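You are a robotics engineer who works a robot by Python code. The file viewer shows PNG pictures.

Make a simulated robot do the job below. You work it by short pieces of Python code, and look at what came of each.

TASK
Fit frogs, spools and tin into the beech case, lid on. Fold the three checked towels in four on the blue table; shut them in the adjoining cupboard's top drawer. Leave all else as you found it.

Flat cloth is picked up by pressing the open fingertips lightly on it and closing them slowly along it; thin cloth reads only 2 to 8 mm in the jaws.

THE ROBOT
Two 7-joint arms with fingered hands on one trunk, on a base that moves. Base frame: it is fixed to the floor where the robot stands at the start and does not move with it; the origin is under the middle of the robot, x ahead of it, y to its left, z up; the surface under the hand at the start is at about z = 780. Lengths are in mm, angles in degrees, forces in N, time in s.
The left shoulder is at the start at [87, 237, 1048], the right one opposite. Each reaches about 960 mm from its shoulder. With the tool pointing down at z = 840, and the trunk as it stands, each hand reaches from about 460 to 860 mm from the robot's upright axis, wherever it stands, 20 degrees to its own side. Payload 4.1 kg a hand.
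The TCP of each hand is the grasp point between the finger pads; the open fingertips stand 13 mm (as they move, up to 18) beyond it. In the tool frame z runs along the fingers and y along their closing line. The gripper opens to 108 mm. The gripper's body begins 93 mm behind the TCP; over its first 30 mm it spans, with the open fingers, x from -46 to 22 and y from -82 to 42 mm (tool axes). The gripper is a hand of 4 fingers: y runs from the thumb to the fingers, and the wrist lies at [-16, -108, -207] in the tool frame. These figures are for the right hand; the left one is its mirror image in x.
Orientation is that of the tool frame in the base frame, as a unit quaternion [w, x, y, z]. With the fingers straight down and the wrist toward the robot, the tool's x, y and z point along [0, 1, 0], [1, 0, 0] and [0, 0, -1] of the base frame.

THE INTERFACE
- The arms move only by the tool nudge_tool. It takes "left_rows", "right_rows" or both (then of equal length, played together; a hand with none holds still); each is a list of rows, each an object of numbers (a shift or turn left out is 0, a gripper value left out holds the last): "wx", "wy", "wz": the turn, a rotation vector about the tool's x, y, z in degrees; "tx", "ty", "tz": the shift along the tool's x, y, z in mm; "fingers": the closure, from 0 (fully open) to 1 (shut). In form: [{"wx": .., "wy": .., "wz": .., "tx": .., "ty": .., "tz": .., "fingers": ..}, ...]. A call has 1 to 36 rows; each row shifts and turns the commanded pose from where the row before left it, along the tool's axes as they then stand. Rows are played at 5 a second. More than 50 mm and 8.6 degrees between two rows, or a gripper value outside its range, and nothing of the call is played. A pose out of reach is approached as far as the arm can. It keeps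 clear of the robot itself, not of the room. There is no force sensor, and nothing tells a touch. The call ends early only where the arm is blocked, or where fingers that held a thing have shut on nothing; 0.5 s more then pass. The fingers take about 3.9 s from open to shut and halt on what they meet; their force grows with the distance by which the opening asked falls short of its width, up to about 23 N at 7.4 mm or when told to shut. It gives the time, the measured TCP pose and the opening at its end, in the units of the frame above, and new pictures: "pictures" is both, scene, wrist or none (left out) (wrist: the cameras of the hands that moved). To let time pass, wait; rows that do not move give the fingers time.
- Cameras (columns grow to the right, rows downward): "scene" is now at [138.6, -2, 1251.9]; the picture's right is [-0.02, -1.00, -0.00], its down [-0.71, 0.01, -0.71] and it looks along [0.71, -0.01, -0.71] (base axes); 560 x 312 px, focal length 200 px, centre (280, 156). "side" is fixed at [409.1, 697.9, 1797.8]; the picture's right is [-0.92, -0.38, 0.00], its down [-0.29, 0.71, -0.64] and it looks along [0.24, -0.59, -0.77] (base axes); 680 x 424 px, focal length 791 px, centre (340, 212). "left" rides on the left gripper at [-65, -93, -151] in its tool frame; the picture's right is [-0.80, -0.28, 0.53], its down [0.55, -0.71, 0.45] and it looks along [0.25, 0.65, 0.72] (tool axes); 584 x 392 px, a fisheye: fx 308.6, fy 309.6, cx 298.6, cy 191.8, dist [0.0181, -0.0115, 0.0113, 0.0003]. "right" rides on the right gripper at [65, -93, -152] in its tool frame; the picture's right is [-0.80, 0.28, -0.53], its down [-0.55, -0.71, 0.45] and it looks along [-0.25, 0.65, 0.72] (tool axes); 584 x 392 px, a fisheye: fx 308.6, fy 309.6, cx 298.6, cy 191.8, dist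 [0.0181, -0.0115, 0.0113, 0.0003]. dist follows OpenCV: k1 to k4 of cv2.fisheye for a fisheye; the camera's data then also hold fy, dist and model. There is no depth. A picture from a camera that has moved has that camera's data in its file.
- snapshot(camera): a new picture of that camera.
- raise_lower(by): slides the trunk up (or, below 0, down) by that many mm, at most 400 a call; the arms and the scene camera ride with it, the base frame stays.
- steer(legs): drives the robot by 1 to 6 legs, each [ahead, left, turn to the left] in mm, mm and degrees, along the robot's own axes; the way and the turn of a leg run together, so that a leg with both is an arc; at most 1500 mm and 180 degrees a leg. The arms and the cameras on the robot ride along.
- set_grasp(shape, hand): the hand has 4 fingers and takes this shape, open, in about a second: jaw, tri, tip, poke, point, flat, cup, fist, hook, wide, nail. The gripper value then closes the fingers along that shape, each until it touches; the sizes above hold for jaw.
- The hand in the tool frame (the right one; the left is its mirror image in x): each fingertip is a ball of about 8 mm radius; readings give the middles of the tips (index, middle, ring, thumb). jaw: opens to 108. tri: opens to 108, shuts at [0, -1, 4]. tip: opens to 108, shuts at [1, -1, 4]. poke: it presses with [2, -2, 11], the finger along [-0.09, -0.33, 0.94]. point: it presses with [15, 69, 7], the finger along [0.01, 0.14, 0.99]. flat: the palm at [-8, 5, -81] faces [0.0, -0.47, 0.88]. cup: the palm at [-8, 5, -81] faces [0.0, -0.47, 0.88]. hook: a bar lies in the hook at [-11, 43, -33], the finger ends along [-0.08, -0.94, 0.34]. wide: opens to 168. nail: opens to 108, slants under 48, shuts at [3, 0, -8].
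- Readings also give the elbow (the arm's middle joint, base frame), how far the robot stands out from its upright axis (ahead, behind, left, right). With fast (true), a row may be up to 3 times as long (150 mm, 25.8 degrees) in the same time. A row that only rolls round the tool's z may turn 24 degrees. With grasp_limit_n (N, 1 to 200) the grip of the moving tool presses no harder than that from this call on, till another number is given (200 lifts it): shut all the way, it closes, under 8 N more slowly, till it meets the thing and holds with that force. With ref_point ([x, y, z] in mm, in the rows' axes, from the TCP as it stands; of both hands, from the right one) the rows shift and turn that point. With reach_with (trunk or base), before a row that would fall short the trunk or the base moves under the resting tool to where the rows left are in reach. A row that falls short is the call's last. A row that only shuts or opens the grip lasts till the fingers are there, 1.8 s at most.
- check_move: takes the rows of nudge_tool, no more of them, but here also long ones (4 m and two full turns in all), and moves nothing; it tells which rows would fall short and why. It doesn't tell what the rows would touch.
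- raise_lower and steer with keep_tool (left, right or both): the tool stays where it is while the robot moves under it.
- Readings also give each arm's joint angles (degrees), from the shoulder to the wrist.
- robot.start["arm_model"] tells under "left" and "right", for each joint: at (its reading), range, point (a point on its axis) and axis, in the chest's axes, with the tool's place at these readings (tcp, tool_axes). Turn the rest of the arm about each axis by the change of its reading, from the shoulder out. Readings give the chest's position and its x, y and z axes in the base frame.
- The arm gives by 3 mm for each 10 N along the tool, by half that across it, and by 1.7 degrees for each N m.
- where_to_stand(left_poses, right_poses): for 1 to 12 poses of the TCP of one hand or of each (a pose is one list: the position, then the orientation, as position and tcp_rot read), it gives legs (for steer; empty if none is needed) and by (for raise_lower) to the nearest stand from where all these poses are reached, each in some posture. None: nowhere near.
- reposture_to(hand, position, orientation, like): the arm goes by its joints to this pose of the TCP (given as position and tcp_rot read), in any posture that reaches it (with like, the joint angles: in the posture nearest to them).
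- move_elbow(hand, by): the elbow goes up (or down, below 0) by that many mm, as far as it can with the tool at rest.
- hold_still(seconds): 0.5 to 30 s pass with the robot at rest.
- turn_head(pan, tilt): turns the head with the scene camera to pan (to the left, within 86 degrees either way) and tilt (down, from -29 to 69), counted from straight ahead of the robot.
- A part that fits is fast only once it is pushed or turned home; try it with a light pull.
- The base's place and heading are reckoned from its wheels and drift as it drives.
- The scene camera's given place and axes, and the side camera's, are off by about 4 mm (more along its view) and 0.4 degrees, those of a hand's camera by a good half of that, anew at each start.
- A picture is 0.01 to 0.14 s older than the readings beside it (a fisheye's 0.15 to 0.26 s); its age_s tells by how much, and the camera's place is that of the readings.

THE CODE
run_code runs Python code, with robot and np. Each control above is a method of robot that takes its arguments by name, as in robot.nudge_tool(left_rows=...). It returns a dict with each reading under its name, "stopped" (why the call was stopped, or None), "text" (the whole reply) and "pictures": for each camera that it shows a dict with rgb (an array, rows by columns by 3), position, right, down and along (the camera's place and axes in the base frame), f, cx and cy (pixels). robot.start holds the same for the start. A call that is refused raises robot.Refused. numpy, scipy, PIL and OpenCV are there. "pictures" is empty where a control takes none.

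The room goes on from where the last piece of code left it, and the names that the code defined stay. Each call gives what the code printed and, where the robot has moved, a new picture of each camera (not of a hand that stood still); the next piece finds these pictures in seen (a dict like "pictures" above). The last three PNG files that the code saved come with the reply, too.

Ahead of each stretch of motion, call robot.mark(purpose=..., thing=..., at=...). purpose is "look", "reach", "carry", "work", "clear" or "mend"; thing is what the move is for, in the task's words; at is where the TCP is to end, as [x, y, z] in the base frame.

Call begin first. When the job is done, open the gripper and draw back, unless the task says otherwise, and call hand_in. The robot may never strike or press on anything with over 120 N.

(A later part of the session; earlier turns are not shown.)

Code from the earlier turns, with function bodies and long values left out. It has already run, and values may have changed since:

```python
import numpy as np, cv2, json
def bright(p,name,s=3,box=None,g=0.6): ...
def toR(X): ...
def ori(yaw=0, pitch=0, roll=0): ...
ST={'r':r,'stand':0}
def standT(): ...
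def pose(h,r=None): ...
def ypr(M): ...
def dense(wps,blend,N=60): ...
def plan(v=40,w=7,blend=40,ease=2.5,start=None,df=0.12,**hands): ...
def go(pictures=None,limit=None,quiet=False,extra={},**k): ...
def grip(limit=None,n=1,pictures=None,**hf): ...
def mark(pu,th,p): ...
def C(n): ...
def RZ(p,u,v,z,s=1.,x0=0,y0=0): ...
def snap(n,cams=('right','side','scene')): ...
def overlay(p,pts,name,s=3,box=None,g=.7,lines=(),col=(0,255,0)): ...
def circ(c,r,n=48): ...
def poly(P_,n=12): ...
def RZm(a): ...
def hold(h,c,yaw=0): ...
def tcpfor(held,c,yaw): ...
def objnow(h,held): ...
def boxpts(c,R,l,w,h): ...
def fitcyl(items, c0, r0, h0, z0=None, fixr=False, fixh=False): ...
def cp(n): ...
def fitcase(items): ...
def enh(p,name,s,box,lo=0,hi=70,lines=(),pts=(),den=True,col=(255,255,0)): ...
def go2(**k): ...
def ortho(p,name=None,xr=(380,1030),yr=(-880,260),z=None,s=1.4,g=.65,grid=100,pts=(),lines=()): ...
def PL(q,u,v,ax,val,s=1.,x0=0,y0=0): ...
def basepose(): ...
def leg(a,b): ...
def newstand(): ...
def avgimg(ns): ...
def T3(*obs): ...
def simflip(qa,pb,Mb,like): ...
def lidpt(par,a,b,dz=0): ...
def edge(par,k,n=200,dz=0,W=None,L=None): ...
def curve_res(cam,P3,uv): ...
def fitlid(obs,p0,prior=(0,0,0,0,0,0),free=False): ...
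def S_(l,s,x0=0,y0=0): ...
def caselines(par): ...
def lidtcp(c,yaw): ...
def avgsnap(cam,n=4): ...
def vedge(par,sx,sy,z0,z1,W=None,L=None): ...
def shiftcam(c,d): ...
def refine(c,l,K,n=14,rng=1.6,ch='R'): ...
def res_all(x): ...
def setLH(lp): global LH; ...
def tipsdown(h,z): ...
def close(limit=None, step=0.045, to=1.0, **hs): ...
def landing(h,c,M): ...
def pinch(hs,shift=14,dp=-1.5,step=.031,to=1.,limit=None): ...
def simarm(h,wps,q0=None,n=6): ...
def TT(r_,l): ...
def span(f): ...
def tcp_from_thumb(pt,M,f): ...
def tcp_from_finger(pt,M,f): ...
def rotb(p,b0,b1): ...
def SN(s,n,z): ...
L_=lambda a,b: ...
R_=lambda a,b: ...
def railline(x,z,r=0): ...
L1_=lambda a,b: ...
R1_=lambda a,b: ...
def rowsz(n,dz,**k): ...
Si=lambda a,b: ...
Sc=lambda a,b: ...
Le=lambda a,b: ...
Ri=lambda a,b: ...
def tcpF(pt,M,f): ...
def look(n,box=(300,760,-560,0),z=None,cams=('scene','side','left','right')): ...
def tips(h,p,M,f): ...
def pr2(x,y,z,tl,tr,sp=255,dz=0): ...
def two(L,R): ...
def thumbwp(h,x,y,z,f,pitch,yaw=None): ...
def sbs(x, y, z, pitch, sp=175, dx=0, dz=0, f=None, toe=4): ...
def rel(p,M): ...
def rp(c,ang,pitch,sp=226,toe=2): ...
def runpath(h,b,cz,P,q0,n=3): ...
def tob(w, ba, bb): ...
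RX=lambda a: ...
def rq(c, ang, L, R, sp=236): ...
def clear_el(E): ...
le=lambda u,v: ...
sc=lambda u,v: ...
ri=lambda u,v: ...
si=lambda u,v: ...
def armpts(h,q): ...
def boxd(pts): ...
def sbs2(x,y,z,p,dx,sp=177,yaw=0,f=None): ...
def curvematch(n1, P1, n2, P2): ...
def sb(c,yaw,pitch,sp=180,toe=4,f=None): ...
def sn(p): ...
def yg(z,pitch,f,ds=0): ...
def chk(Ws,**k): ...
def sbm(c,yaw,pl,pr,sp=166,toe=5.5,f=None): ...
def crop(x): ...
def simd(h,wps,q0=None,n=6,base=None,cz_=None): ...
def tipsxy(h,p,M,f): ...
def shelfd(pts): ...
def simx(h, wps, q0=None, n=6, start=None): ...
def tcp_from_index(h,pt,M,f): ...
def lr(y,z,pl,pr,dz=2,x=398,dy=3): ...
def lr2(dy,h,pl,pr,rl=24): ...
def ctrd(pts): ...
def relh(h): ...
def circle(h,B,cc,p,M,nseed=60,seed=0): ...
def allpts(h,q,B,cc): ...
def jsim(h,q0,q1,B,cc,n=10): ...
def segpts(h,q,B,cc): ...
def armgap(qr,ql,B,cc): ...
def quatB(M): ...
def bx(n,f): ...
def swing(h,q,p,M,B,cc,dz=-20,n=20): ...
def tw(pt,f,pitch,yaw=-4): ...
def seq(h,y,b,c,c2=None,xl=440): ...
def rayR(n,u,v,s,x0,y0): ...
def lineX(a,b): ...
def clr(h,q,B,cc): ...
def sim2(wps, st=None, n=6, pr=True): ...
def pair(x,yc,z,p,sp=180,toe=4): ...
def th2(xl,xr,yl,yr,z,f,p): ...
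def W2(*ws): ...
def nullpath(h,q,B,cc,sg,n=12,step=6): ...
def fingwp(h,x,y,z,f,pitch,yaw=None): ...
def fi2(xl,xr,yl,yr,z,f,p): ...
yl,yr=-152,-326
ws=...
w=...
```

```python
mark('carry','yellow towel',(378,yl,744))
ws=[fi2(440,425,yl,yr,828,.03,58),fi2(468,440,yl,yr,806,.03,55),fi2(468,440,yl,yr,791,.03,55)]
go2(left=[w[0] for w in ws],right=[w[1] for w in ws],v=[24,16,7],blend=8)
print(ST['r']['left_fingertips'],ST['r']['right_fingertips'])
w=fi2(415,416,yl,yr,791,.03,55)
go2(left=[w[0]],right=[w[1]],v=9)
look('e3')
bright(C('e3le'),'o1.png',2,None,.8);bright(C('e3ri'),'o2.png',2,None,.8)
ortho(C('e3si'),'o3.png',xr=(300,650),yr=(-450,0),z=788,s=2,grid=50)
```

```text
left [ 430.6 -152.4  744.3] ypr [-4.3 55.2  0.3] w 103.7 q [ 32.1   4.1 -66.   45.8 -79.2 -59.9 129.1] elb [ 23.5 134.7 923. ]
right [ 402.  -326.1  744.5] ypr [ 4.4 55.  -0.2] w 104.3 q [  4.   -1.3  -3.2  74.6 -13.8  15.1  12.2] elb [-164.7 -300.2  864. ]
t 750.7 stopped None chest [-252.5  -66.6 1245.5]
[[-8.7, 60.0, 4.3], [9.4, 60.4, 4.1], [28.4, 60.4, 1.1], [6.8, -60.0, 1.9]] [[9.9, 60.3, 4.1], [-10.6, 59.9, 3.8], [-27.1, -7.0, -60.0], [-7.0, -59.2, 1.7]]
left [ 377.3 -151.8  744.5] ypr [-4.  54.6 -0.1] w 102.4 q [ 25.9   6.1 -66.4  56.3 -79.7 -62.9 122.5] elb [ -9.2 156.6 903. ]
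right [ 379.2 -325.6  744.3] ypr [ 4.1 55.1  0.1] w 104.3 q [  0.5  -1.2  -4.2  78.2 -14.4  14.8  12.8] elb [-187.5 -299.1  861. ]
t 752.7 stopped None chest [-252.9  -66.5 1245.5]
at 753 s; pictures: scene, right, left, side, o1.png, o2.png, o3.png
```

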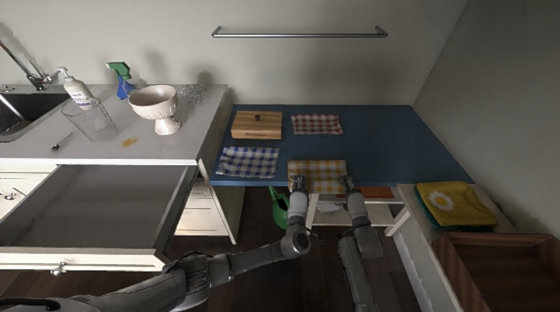

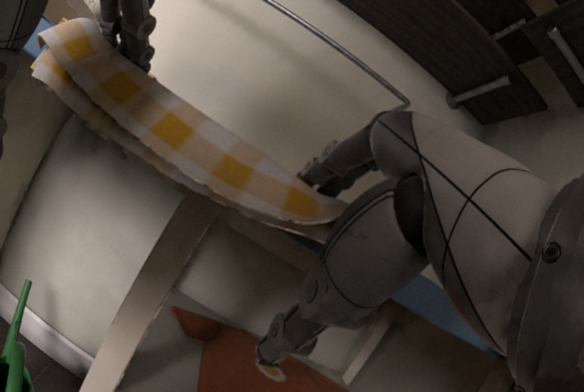

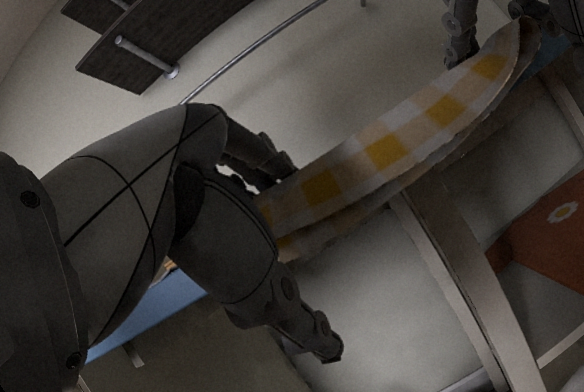

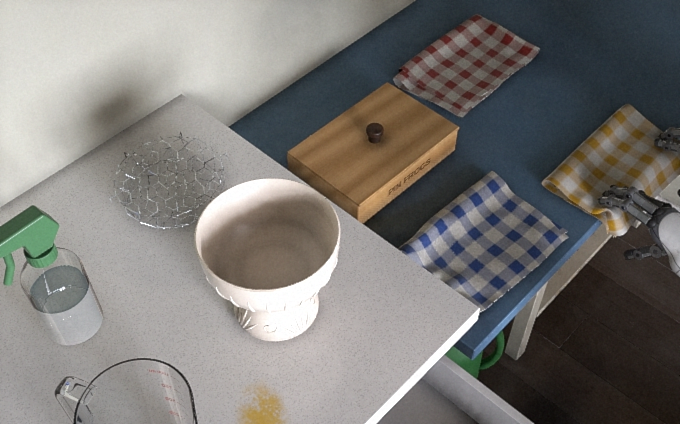

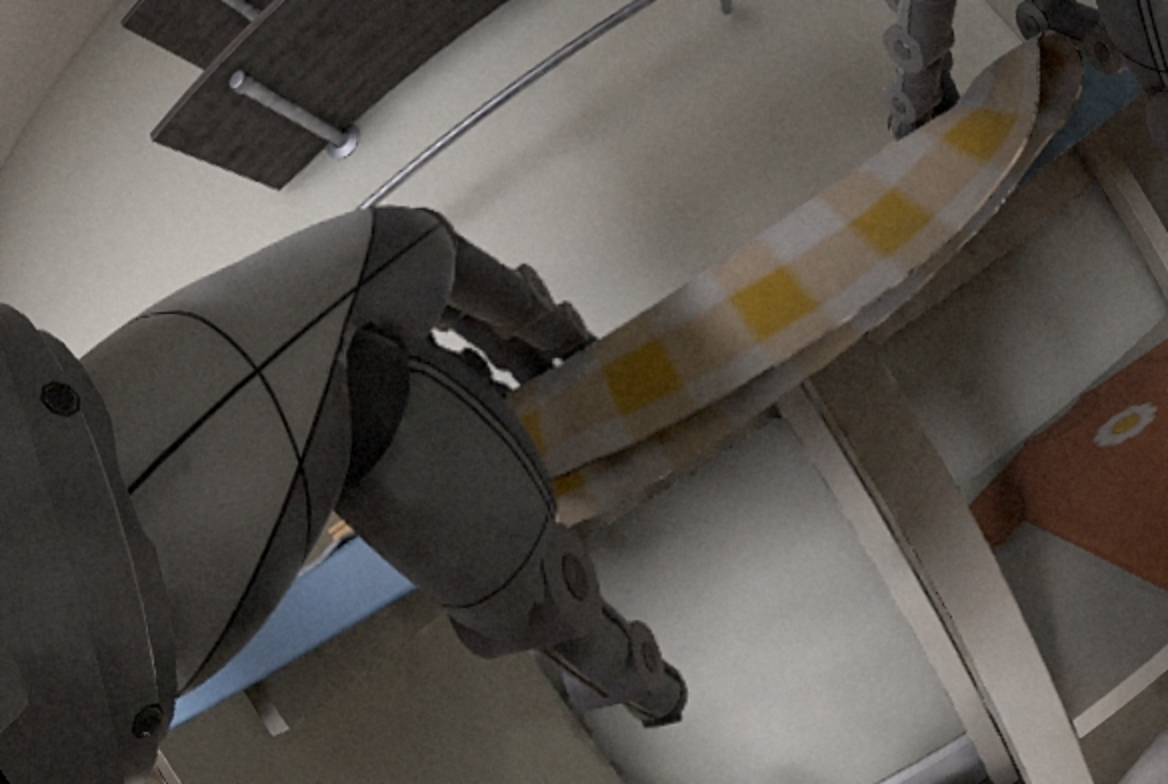

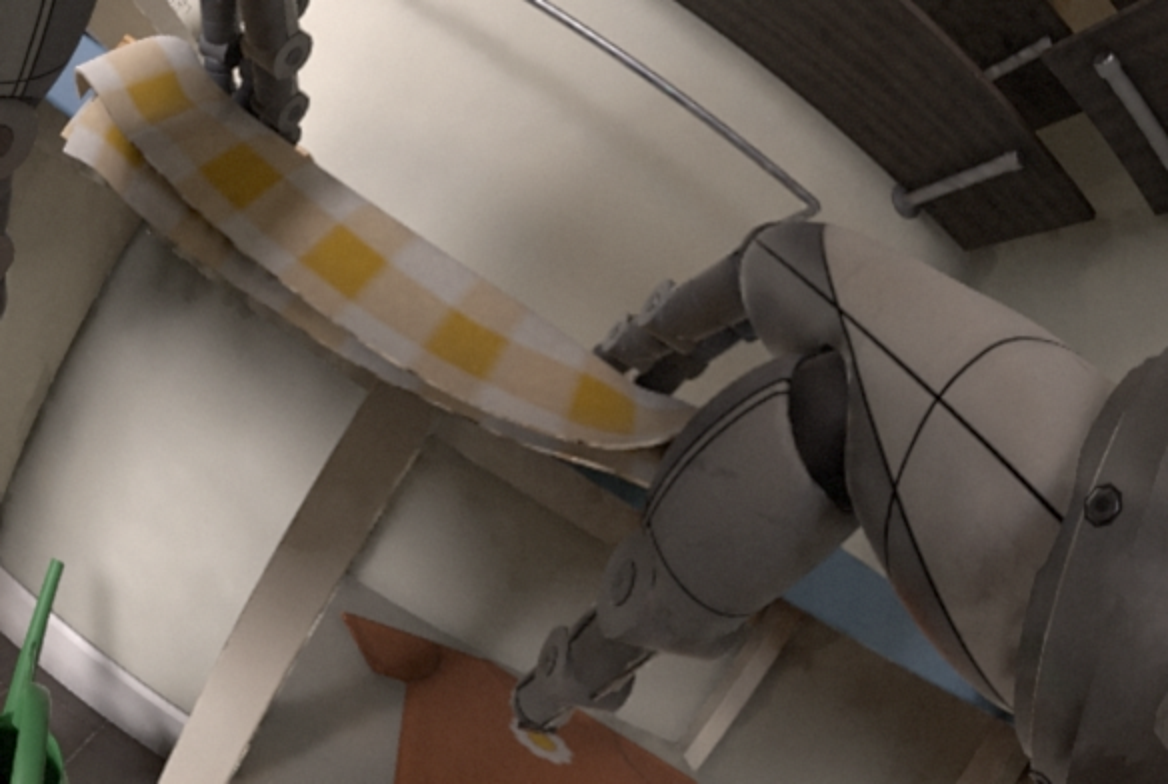

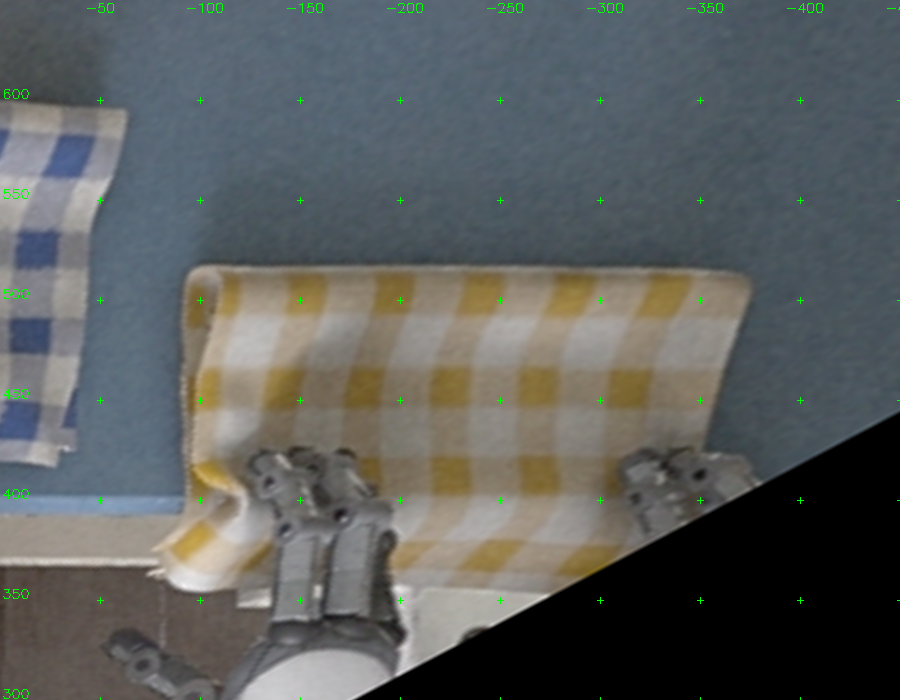

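```python
mark('reach','yellow towel',(397,yl,805))
TQ=[(378,708,0,62),(408,714,0,66),(402,733,.03,67),(389,750,.12,65),(386,770,.4,62),(386,781,.66,60)]
go2(left=[thumbwp('left',x,yl,z,f,p) for x,z,f,p in TQ],right=[thumbwp('right',x,yr,z,f,p) for x,z,f,p in TQ],v=[16,16,12,10,10,8],df=.06,blend=8)
look('e4'); look('e4')
bright(C('e4le'),'o1.png',2,None,.7);bright(C('e4ri'),'o2.png',2,None,.7)
print(ST['r']['left_fingertips'],ST['r']['right_fingertips'])
```

```text
left [ 397.1 -152.   805.6] ypr [-3.5 60.  -0.5] w 46.1 q [ 28.    8.3 -64.9  62.5 -80.3 -64.3 118.9] elb [  6.9 167.9 911. ]
right [ 397.2 -326.3  805. ] ypr [ 3.5 59.9 -0. ] w 66.6 q [ 1.5 -0.8 -5.2 85.5 -8.7 11.2  8. ] elb [-181.1 -302.1  862. ]
t 757.2 stopped None chest [-252.5  -66.6 1245.8]
[[-8.0, 26.9, 3.7], [9.4, 25.8, 3.5], [27.9, 27.5, 1.2], [3.2, -36.3, 2.1]] [[9.7, 25.3, 3.4], [-8.5, 25.4, 3.5], [-27.1, -7.0, -60.0], [-6.0, -52.5, 2.6]]
at 759 s; pictures: scene, right, left, side, o1.png, o2.png
```

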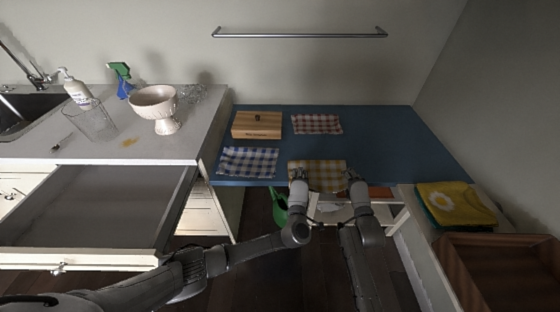

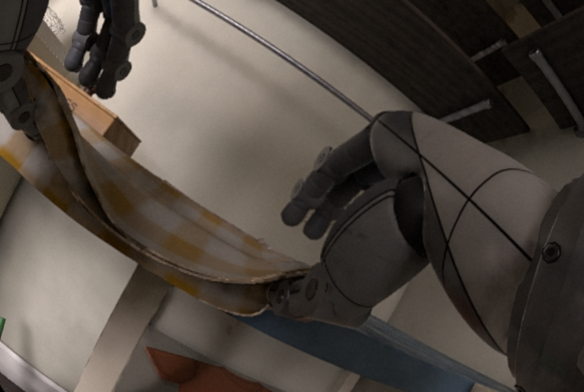

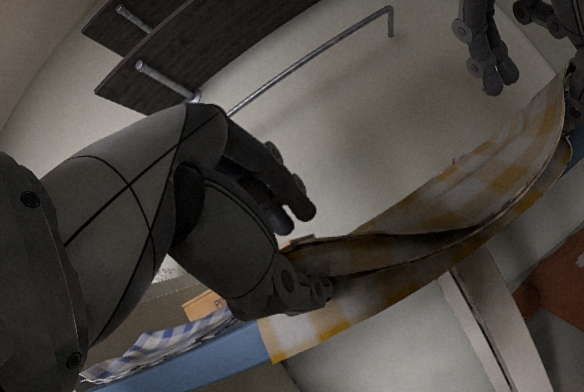

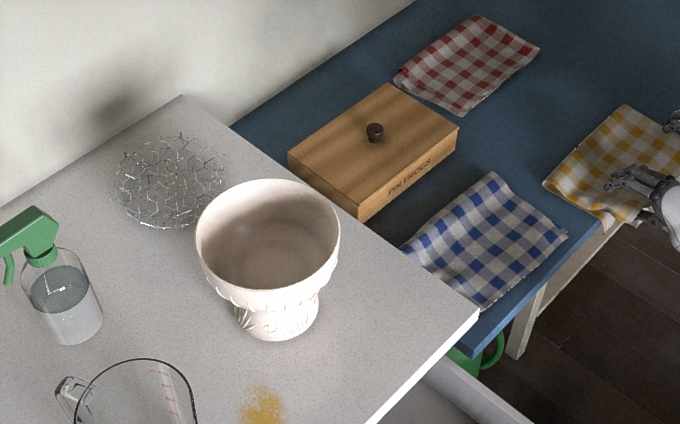

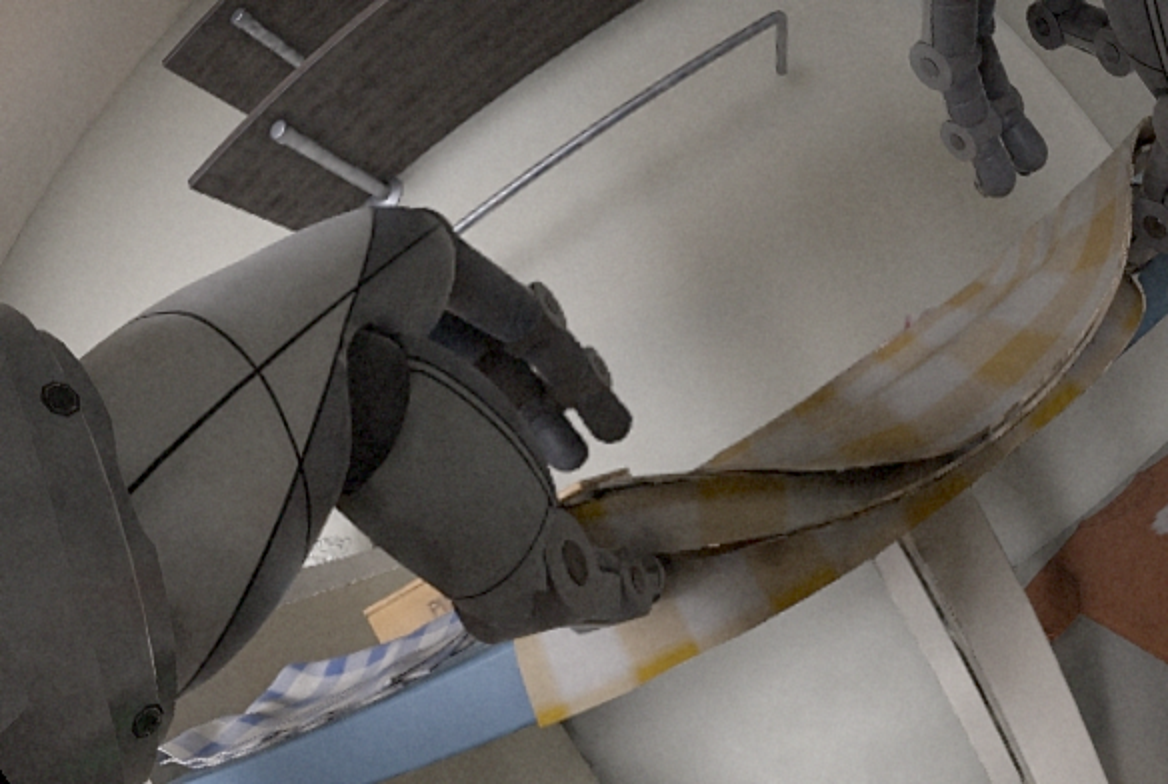

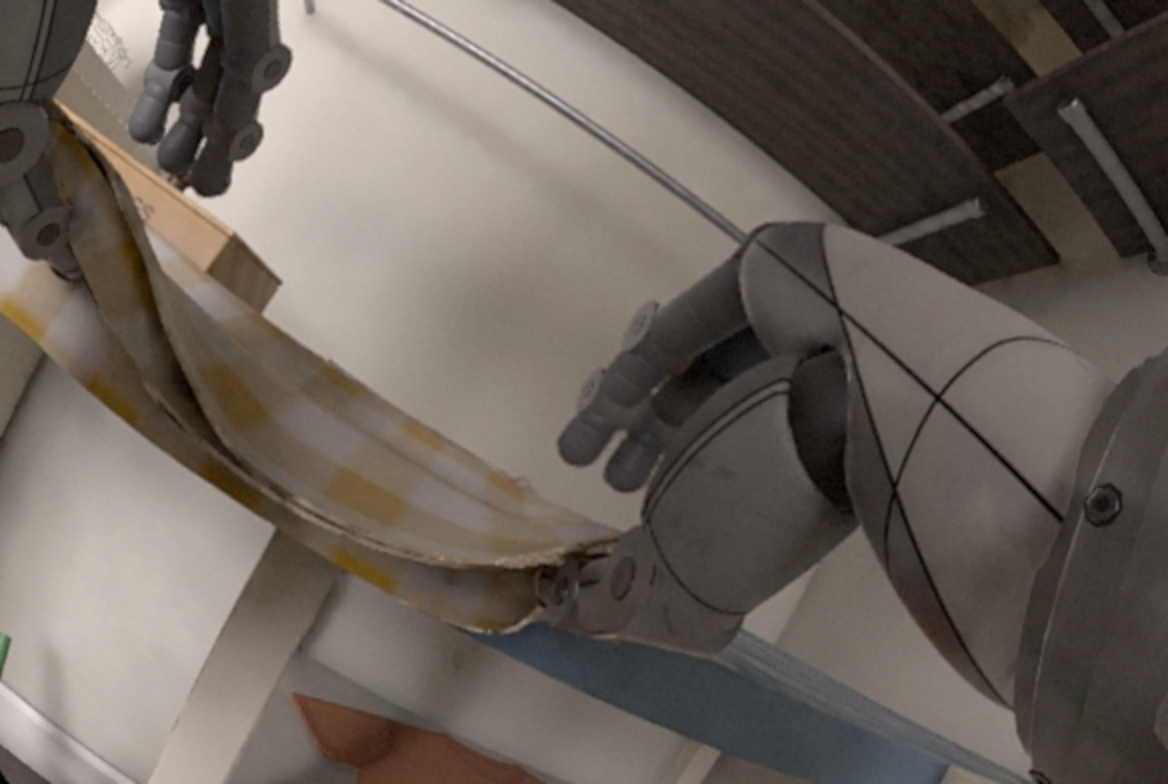

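```python
bright(C('e4ri'),'o1.png',7,(200,250,380,350),.6)
bright(C('e4si'),'o2.png',8,(560,150,680,260),.8)
A=np.array([(540,725),(640,685),(780,612),(900,540),(1000,460),(1080,385),(1135,330),(1143,295)])/2
B=np.array([(0,310),(60,370),(140,435),(260,520),(400,600),(480,632),(520,625),(545,605)])/2
curvematch('e4le',A,'e4ri',B)
for x in (398,392,385): print(x,[PL(C('e4le'),*a,0,x,1).round().tolist() for a in A[[0,1,2,4,6]]])
def intool(n,h,u,v,xt,s=2,pm=None):
    cc=C(n); p,M=pm or pose(h); o=toR(cc['position']); q=PL(cc,u,v,0,600,s); d=q-o
    ot=M.T@(o-p); dt=M.T@d; t=(xt-ot[0])/dt[0]; return (ot+t*dt).round(1)
print('f.66',[intool('e4le','left',u,v,-7) for u,v in ((575,562),(640,578))])
pm=(np.array([377.3,-151.8,744.5]),ori(-4,54.6,-.1))
print('f.03',[intool('e3le','left',u,v,-4,pm=pm) for u,v in ((575,575),(650,655))])
```

```text
(np.float64(270.0), np.float64(362.5)) [  78.  -289.2  837.4] 0.0 89
(np.float64(320.0), np.float64(342.5)) [ -53.9 -312.6  874.3] 0.0 86
(np.float64(390.0), np.float64(306.0)) [-1345.5  -403.5  1224.8] 0.3 93
(np.float64(450.0), np.float64(270.0)) [ 649.3 -248.1  682.4] 0.0 96
(np.float64(500.0), np.float64(230.0)) [ 666.5 -345.2  683.9] 0.1 125
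(np.float64(540.0), np.float64(192.5)) [ 483.1 -341.1  736. ] 0.1 147
(np.float64(567.5), np.float64(165.0)) [ 387.  -319.4  761.2] 0.1 156
(np.float64(571.5), np.float64(147.5)) [ 377.7 -322.2  769.6] 0.0 180
398 [[398.0, -93.0, 753.0], [398.0, -132.0, 751.0], [398.0, -182.0, 752.0], [398.0, -262.0, 754.0], [398.0, -327.0, 759.0]]
392 [[392.0, -97.0, 755.0], [392.0, -135.0, 753.0], [392.0, -183.0, 753.0], [392.0, -260.0, 755.0], [392.0, -323.0, 760.0]]
385 [[385.0, -101.0, 756.0], [385.0, -137.0, 755.0], [385.0, -184.0, 755.0], [385.0, -258.0, 757.0], [385.0, -318.0, 762.0]]
f.66 [array([ -7. , -32.9, -41. ]), array([ -7. , -29.4,  -8.6])]
f.03 [array([ -4. , -33.4, -36.6]), array([ -4. , -50.9, -11.9])]
at 759 s; pictures: o1.png, o2.png
```

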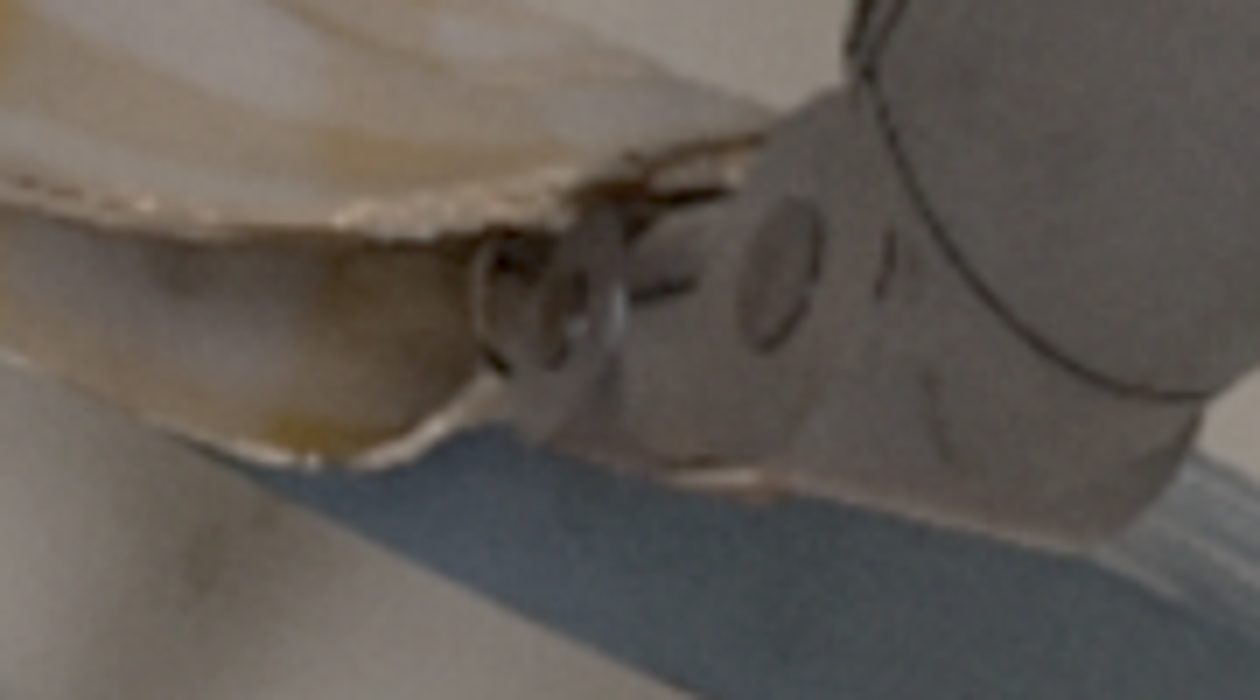

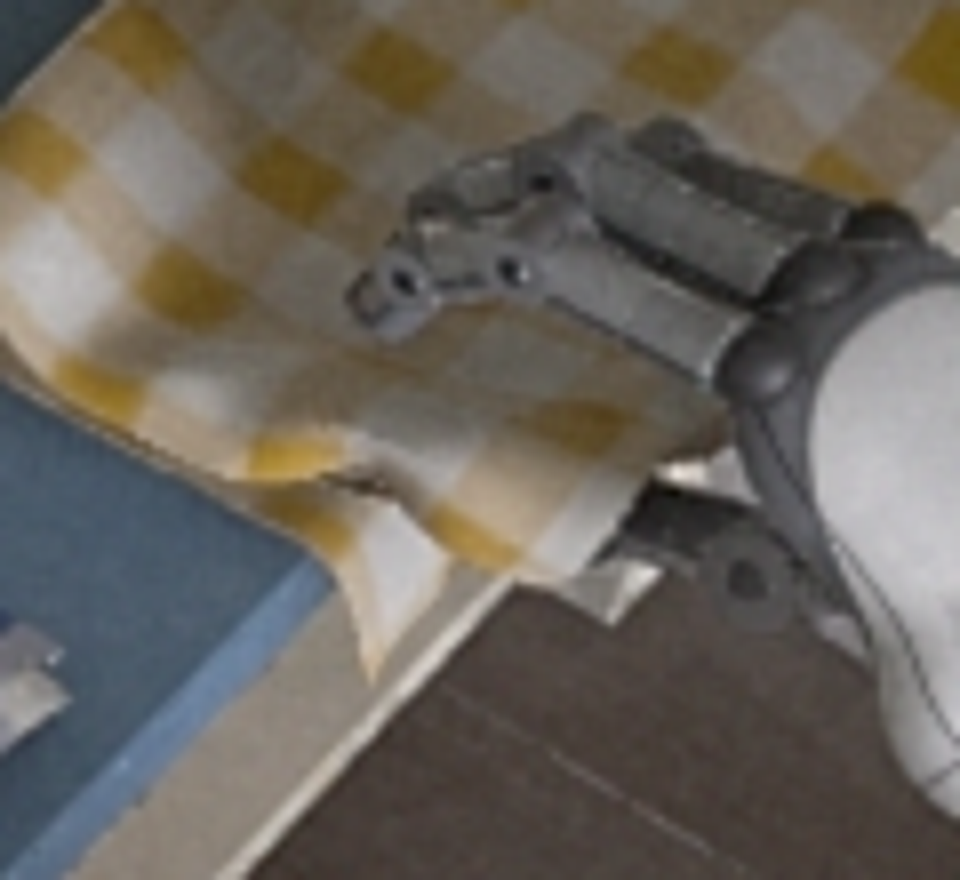

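```python
print(T3(('e4le',540,725,2,0,0),('e4si',372,685,8,560,150)))
print('table top edge',T3(('e4le',514,642,2,0,0),('e4si',325,560,8,560,150)))
for uv in ((300,707),(400,678),(500,646)): print('top edge',PL(C('e4le'),*uv,2,782.6,2))
bright(C('e4le'),'o1.png',8,(500,40,584,200),.6)
bright(C('e4le'),'o2.png',5,(120,270,380,392),.7)
```

```text
(array([ 382.8, -101.3,  755.9]), [1.4, 1.4])
table top edge (array([400.5, -99.8, 782.1]), [0.4, 0.4])
top edge [770.9 441.  782.6]
top edge [489.7  26.3 782.6]
top edge [408.3 -90.  782.6]
at 759 s; pictures: o1.png, o2.png
```

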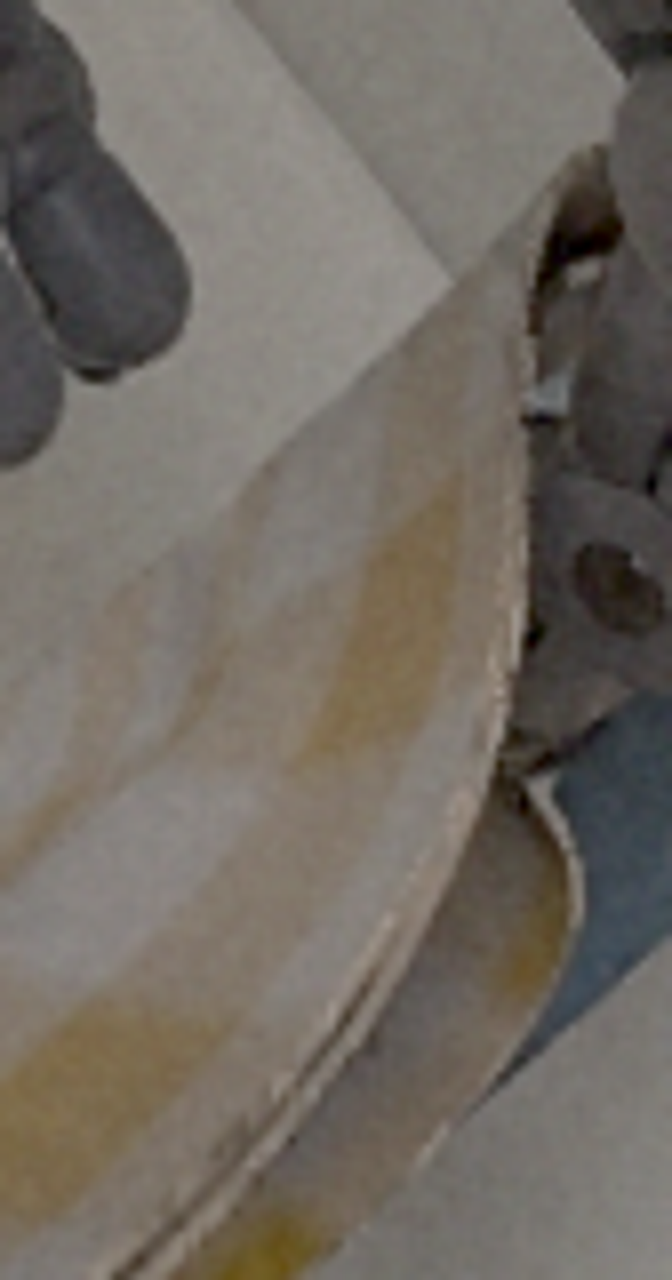

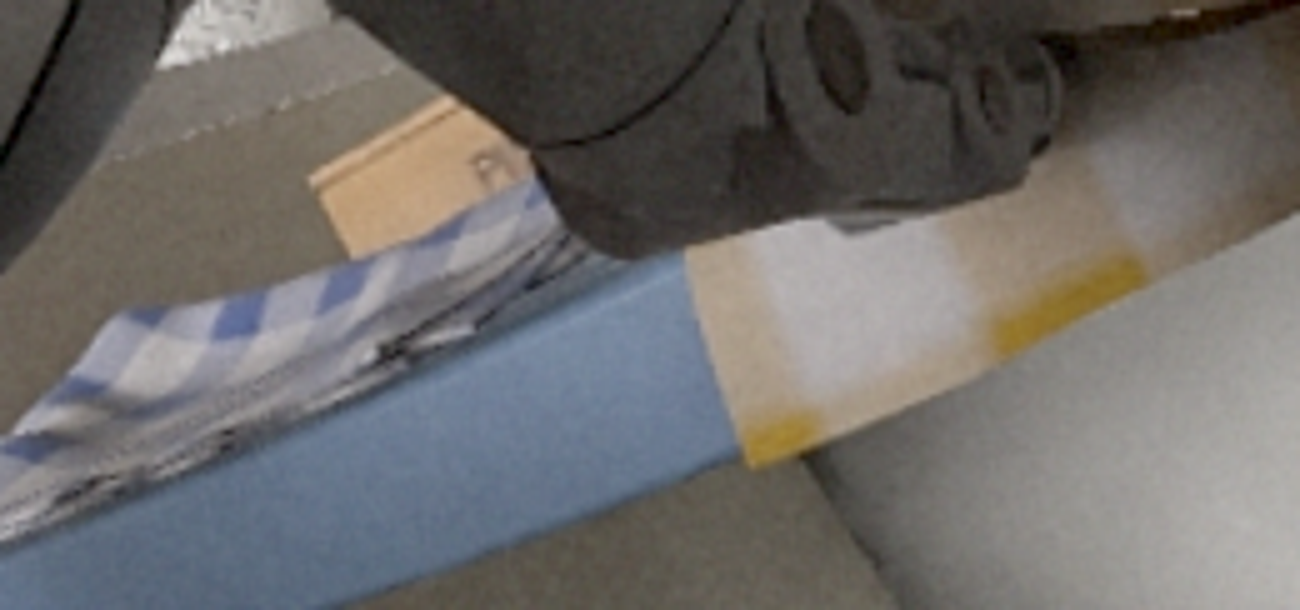

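```python
TR=[(372,777,.6,63),(364,752,.5,69),(372,736,.45,72),(402,737,.45,72)]
ws=[th2(x,x,yl,yr,z,f,p) for x,z,f,p in TR]
for w in ws: print(tips('left',*w[0])[[0,3]].tolist())
s=sim2(W2(ws[-1]))
mark('mend','yellow towel',ws[-1][0][0])
go2(left=[w[0] for w in ws],right=[w[1] for w in ws],v=[10,12,12,10],df=.06,blend=8)
look('e5'); look('e5')
bright(C('e5le'),'o1.png',2,None,.7);bright(C('e5ri'),'o2.png',2,None,.7)
print(ST['r']['left_fingertips'],ST['r']['right_fingertips'])
```

```text
[[399.4, -162.2, 829.3], [372.0, -149.0, 777.1]]
[[389.6, -162.1, 816.9], [364.0, -148.3, 752.1]]
[[395.8, -162.1, 807.2], [372.0, -148.0, 736.1]]
[[425.8, -162.1, 808.2], [402.0, -148.0, 737.1]]
[-258.  -66.   -4.] 1246 gap 18
   l [ 411 -152  774] q[ 32   1 -71  35 -91 -74 143] e0 el[ 39 110 926] sw576 (57, 'table', 22)
   r [ 411 -326  774] q[ 7 -1 -4 64 -2 38  2] e0 el[-122 -306  870] sw545 (57, 'table', 22)
left [ 411.3 -151.7  773.6] ypr [-3.7 72.  -0.5] w 56.6 q [ 32.9   1.7 -69.7  36.9 -91.9 -74.3 141.5] elb [ 22.6 117.2 925. ]
right [ 411.2 -326.2  773.4] ypr [ 4.1 71.8  0.1] w 58.9 q [ 7.5 -0.5 -4.  65.5 -2.5 37.4  2.6] elb [-141.4 -305.4  868. ]
t 761.0 stopped None chest [-252.1  -66.8 1245.8]
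[[-8.9, 36.6, 5.2], [10.2, 37.5, 4.7], [27.5, 38.1, 0.9], [3.9, -37.3, 2.8]] [[9.2, 36.5, 3.7], [-8.7, 37.1, 4.5], [-27.1, -7.0, -60.0], [-3.8, -38.4, 3.3]]
at 761 s; pictures: scene, right, left, side, o1.png, o2.png
```

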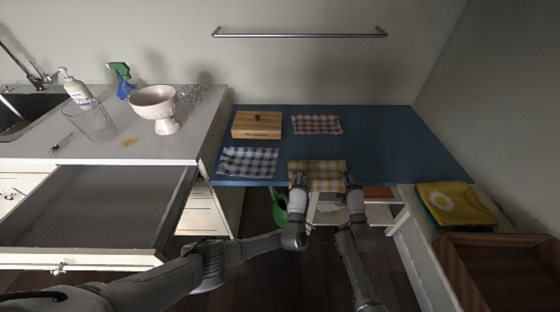

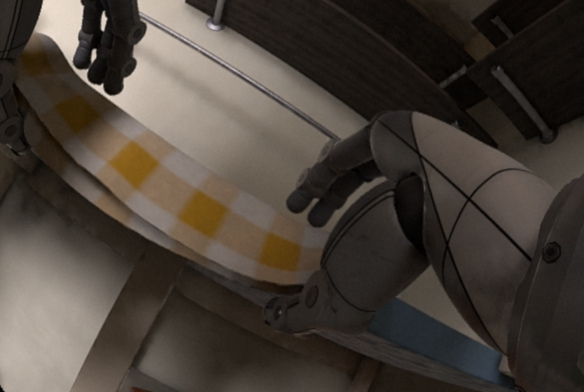

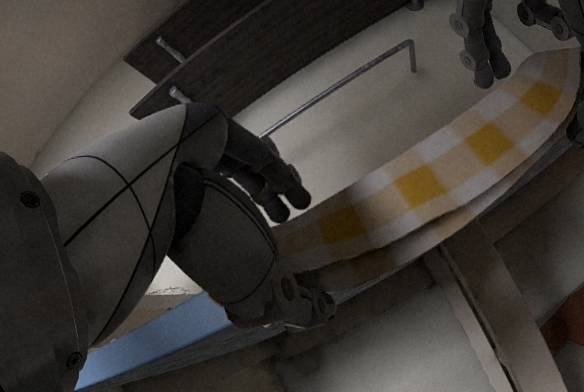

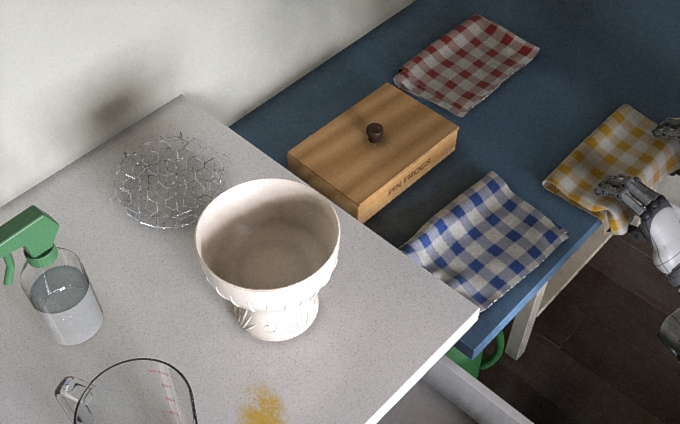

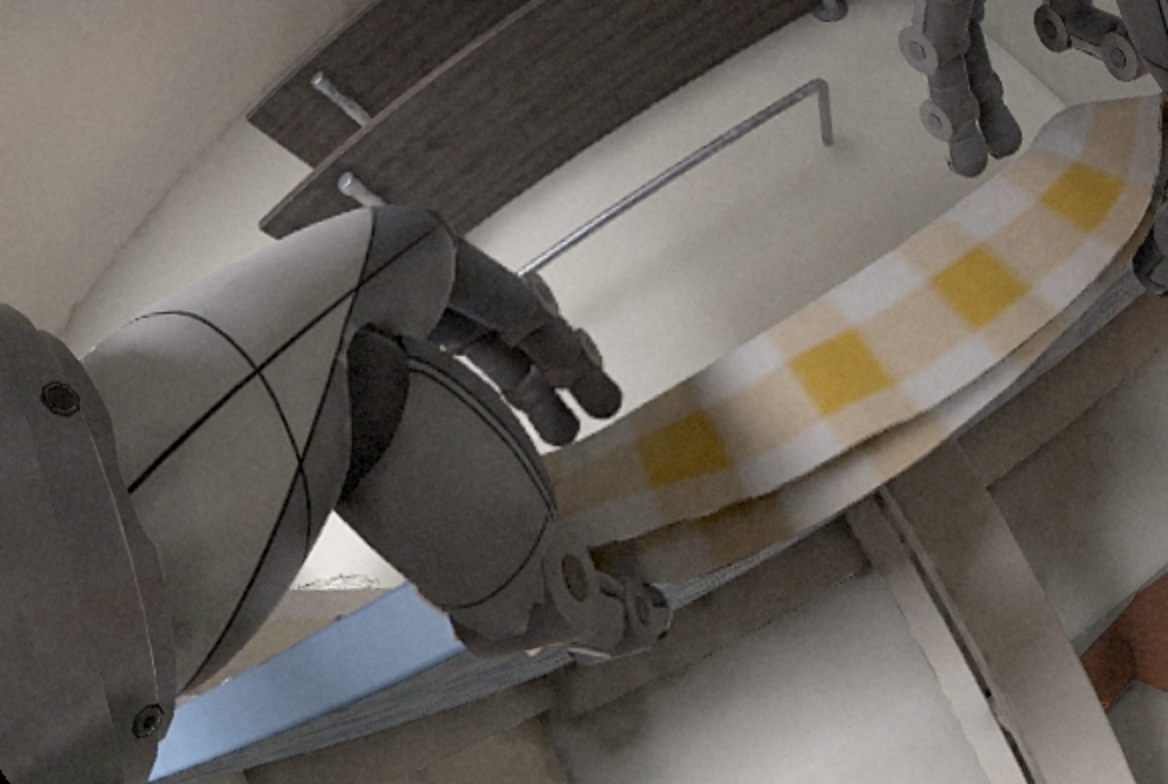

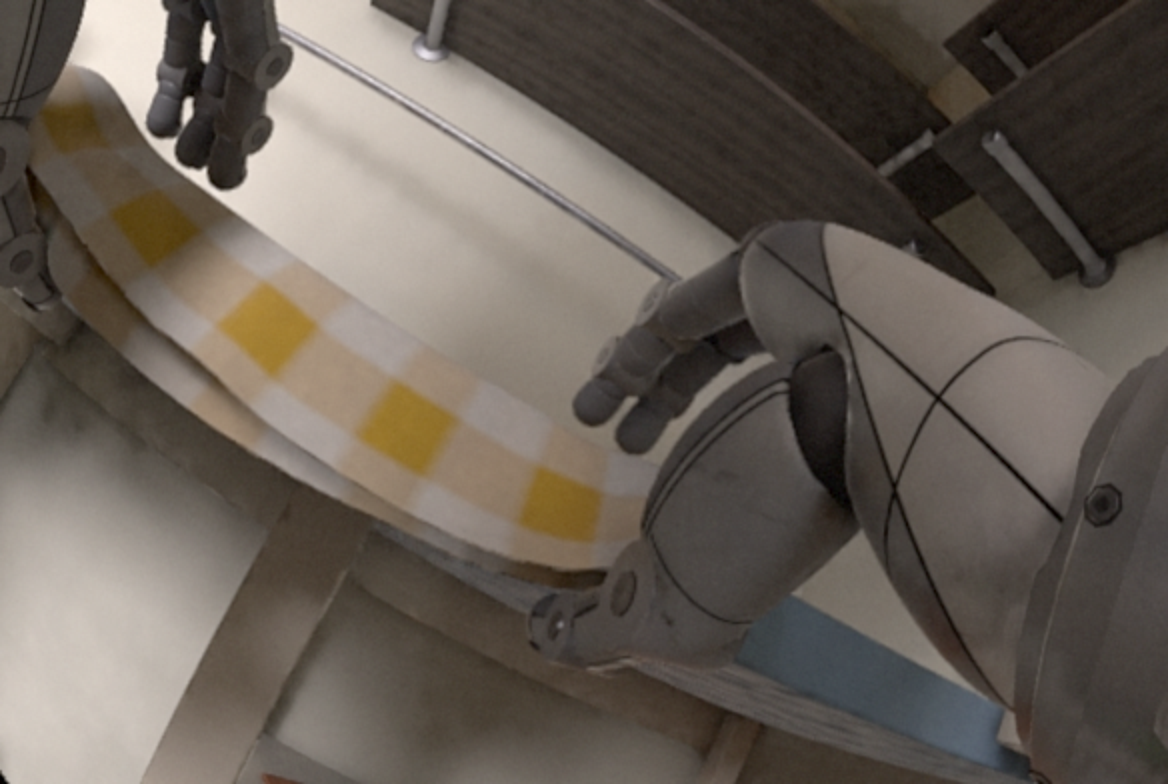

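```python
TS=[(399.5,745,.45,72),(393.5,751,.45,72),(391.5,758,.45,72),(391,771,.5,69),(389,783,.62,63)]
ws=[th2(x,x,yl,yr,z,f,p) for x,z,f,p in TS]
go2(left=[w[0] for w in ws],right=[w[1] for w in ws],v=[4,4,4,6,6],df=.04,blend=2,ease=1)
look('e6'); look('e6')
bright(C('e6le'),'o1.png',2,None,.7);bright(C('e6ri'),'o2.png',2,None,.7)
print(ST['r']['left_fingertips'],ST['r']['right_fingertips'])
```

```text
left [ 399.9 -151.9  809.2] ypr [-4.4 63.3  0.5] w 40.6 q [ 28.8   7.8 -65.3  59.9 -83.6 -66.  121.9] elb [ 10.5 163.9 913. ]
right [ 399.2 -325.7  810.3] ypr [ 4.3 63.2 -0.3] w 42.6 q [ 1.9 -0.4 -5.3 83.8 -7.6 15.7  7.1] elb [-178.1 -304.2  862. ]
t 764.0 stopped None chest [-252.4  -66.7 1245.8]
[[-8.5, 28.0, 3.8], [10.2, 28.0, 4.7], [28.2, 28.5, 0.4], [1.3, -29.2, 2.9]] [[9.1, 28.1, 4.6], [-9.0, 27.8, 4.3], [-26.9, -8.3, -59.0], [-2.0, -29.4, 4.0]]
at 764 s; pictures: scene, right, left, side, o1.png, o2.png
```

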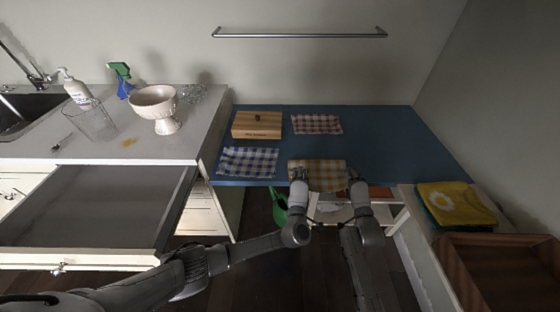

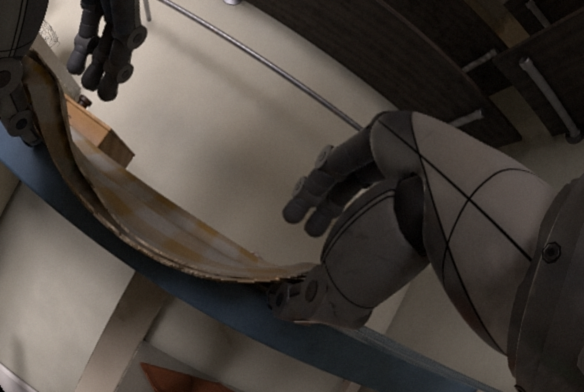

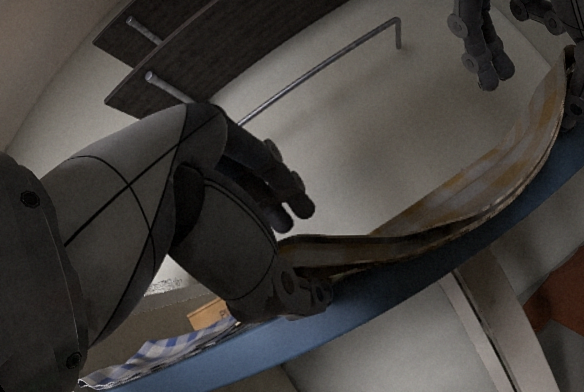

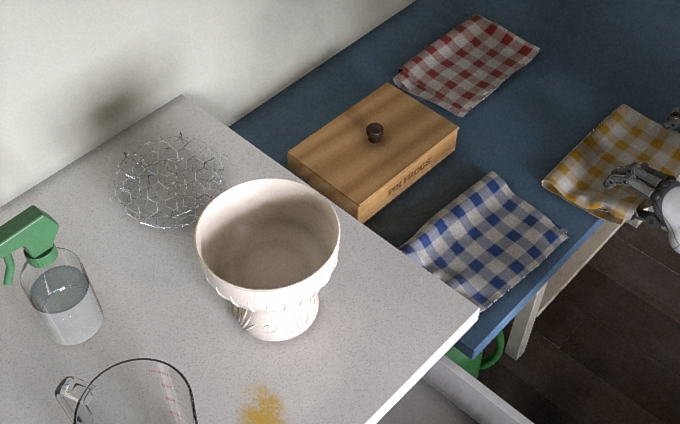

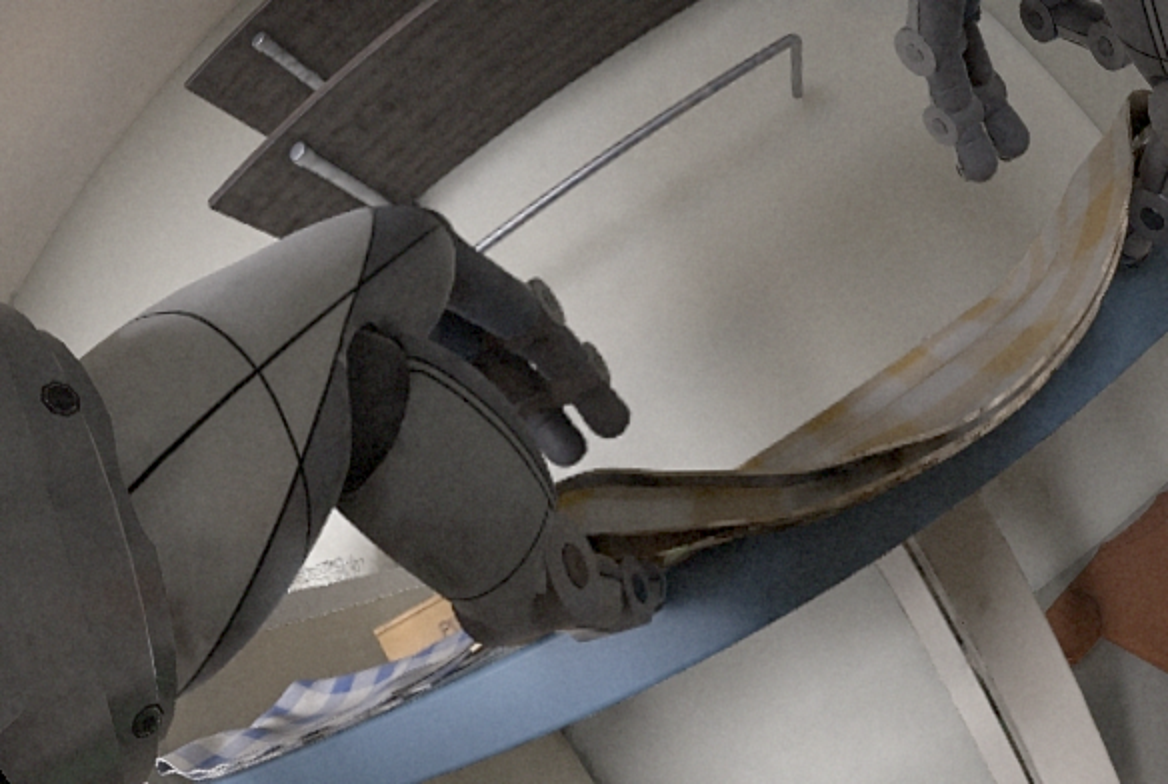

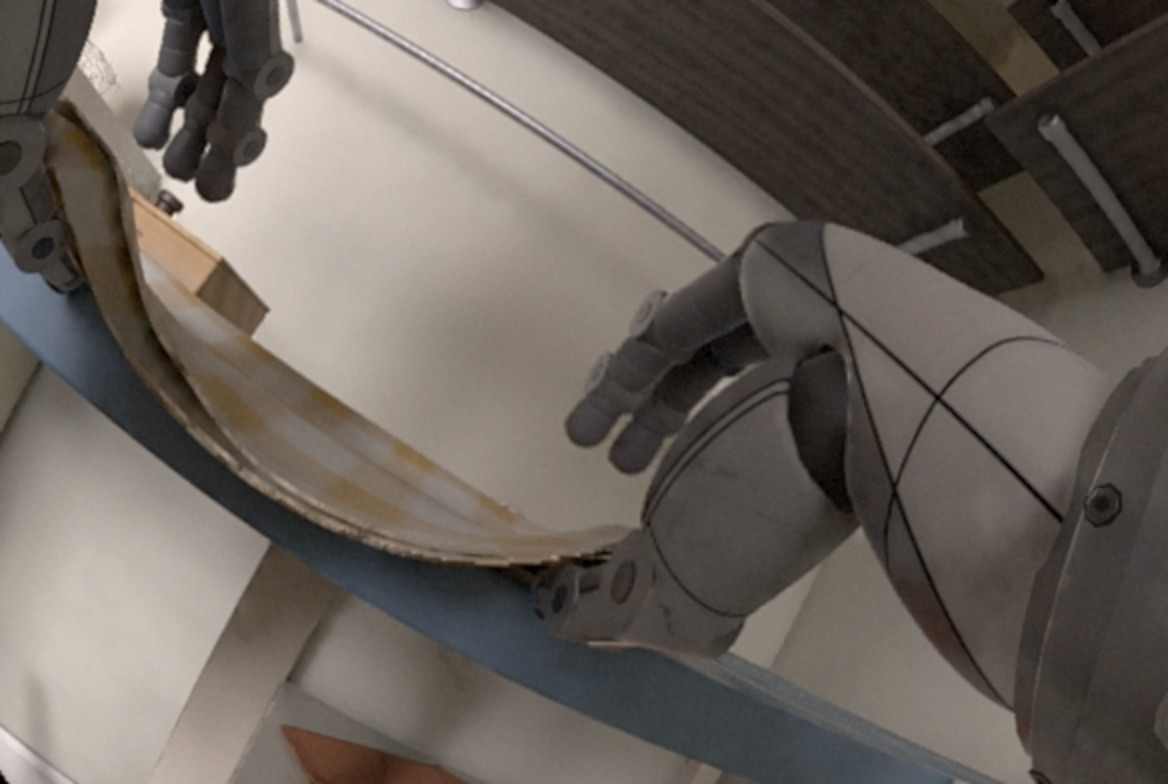

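```python
mark('carry','yellow towel',(405,yl,850))
go2(left=[((403,yl,803.5),ori(-4,59,0),1)],right=[((403,yr,803.5),ori(4,59,0),1)],v=6,df=.05,ease=0,limit=200)
r=robot.hold_still(seconds=.6); ST['r']=r
print(r['left_fingertips'],r['right_fingertips'])
go2(left=[((406,yl,852),ori(-4,52,0),1)],right=[((406,yr,852),ori(4,52,0),1)],v=14)
look('e7')
bright(C('e7le'),'o1.png',2,None,.7);bright(C('e7ri'),'o2.png',2,None,.7)
```

```text
left [ 399.  -152.   803.2] ypr [-3.7 58.3 -0. ] w 6.7 q [ 28.4   8.2 -65.2  62.6 -78.  -63.9 117.5] elb [  8.2 167.3 913. ]
right [ 402.5 -326.4  804.1] ypr [ 4.5 59.  -0.6] w 0.0 q [ 2.4  0.  -5.6 84.9 -8.2 10.   8.1] elb [-175.8 -307.6  863. ]
t 766.1 stopped None chest [-253.9  -66.1 1246.3]
[[-7.8, 5.5, 2.8], [9.8, 7.7, 3.7], [28.0, 5.2, 0.6], [0.1, -17.1, 3.8]] [[10.8, 2.1, 3.8], [-9.0, 5.3, 5.7], [-27.4, -7.7, -63.6], [-0.1, -13.1, 3.7]]
left [ 409.7 -152.9  852.5] ypr [-4.3 52.6 -0. ] w 3.5 q [ 27.9   9.4 -59.8  75.3 -67.2 -60.  100.8] elb [  9.1 176.2 913. ]
right [ 406.1 -326.2  851.1] ypr [ 3.5 51.9  0.5] w 0.0 q [ 2.9  3.1 -8.6 97.1 -9.5 -9.5 13. ] elb [-172.9 -326.8  864. ]
t 768.5 stopped None chest [-252.4  -66.8 1246.2]
at 768 s; pictures: scene, right, left, side, o1.png, o2.png
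```

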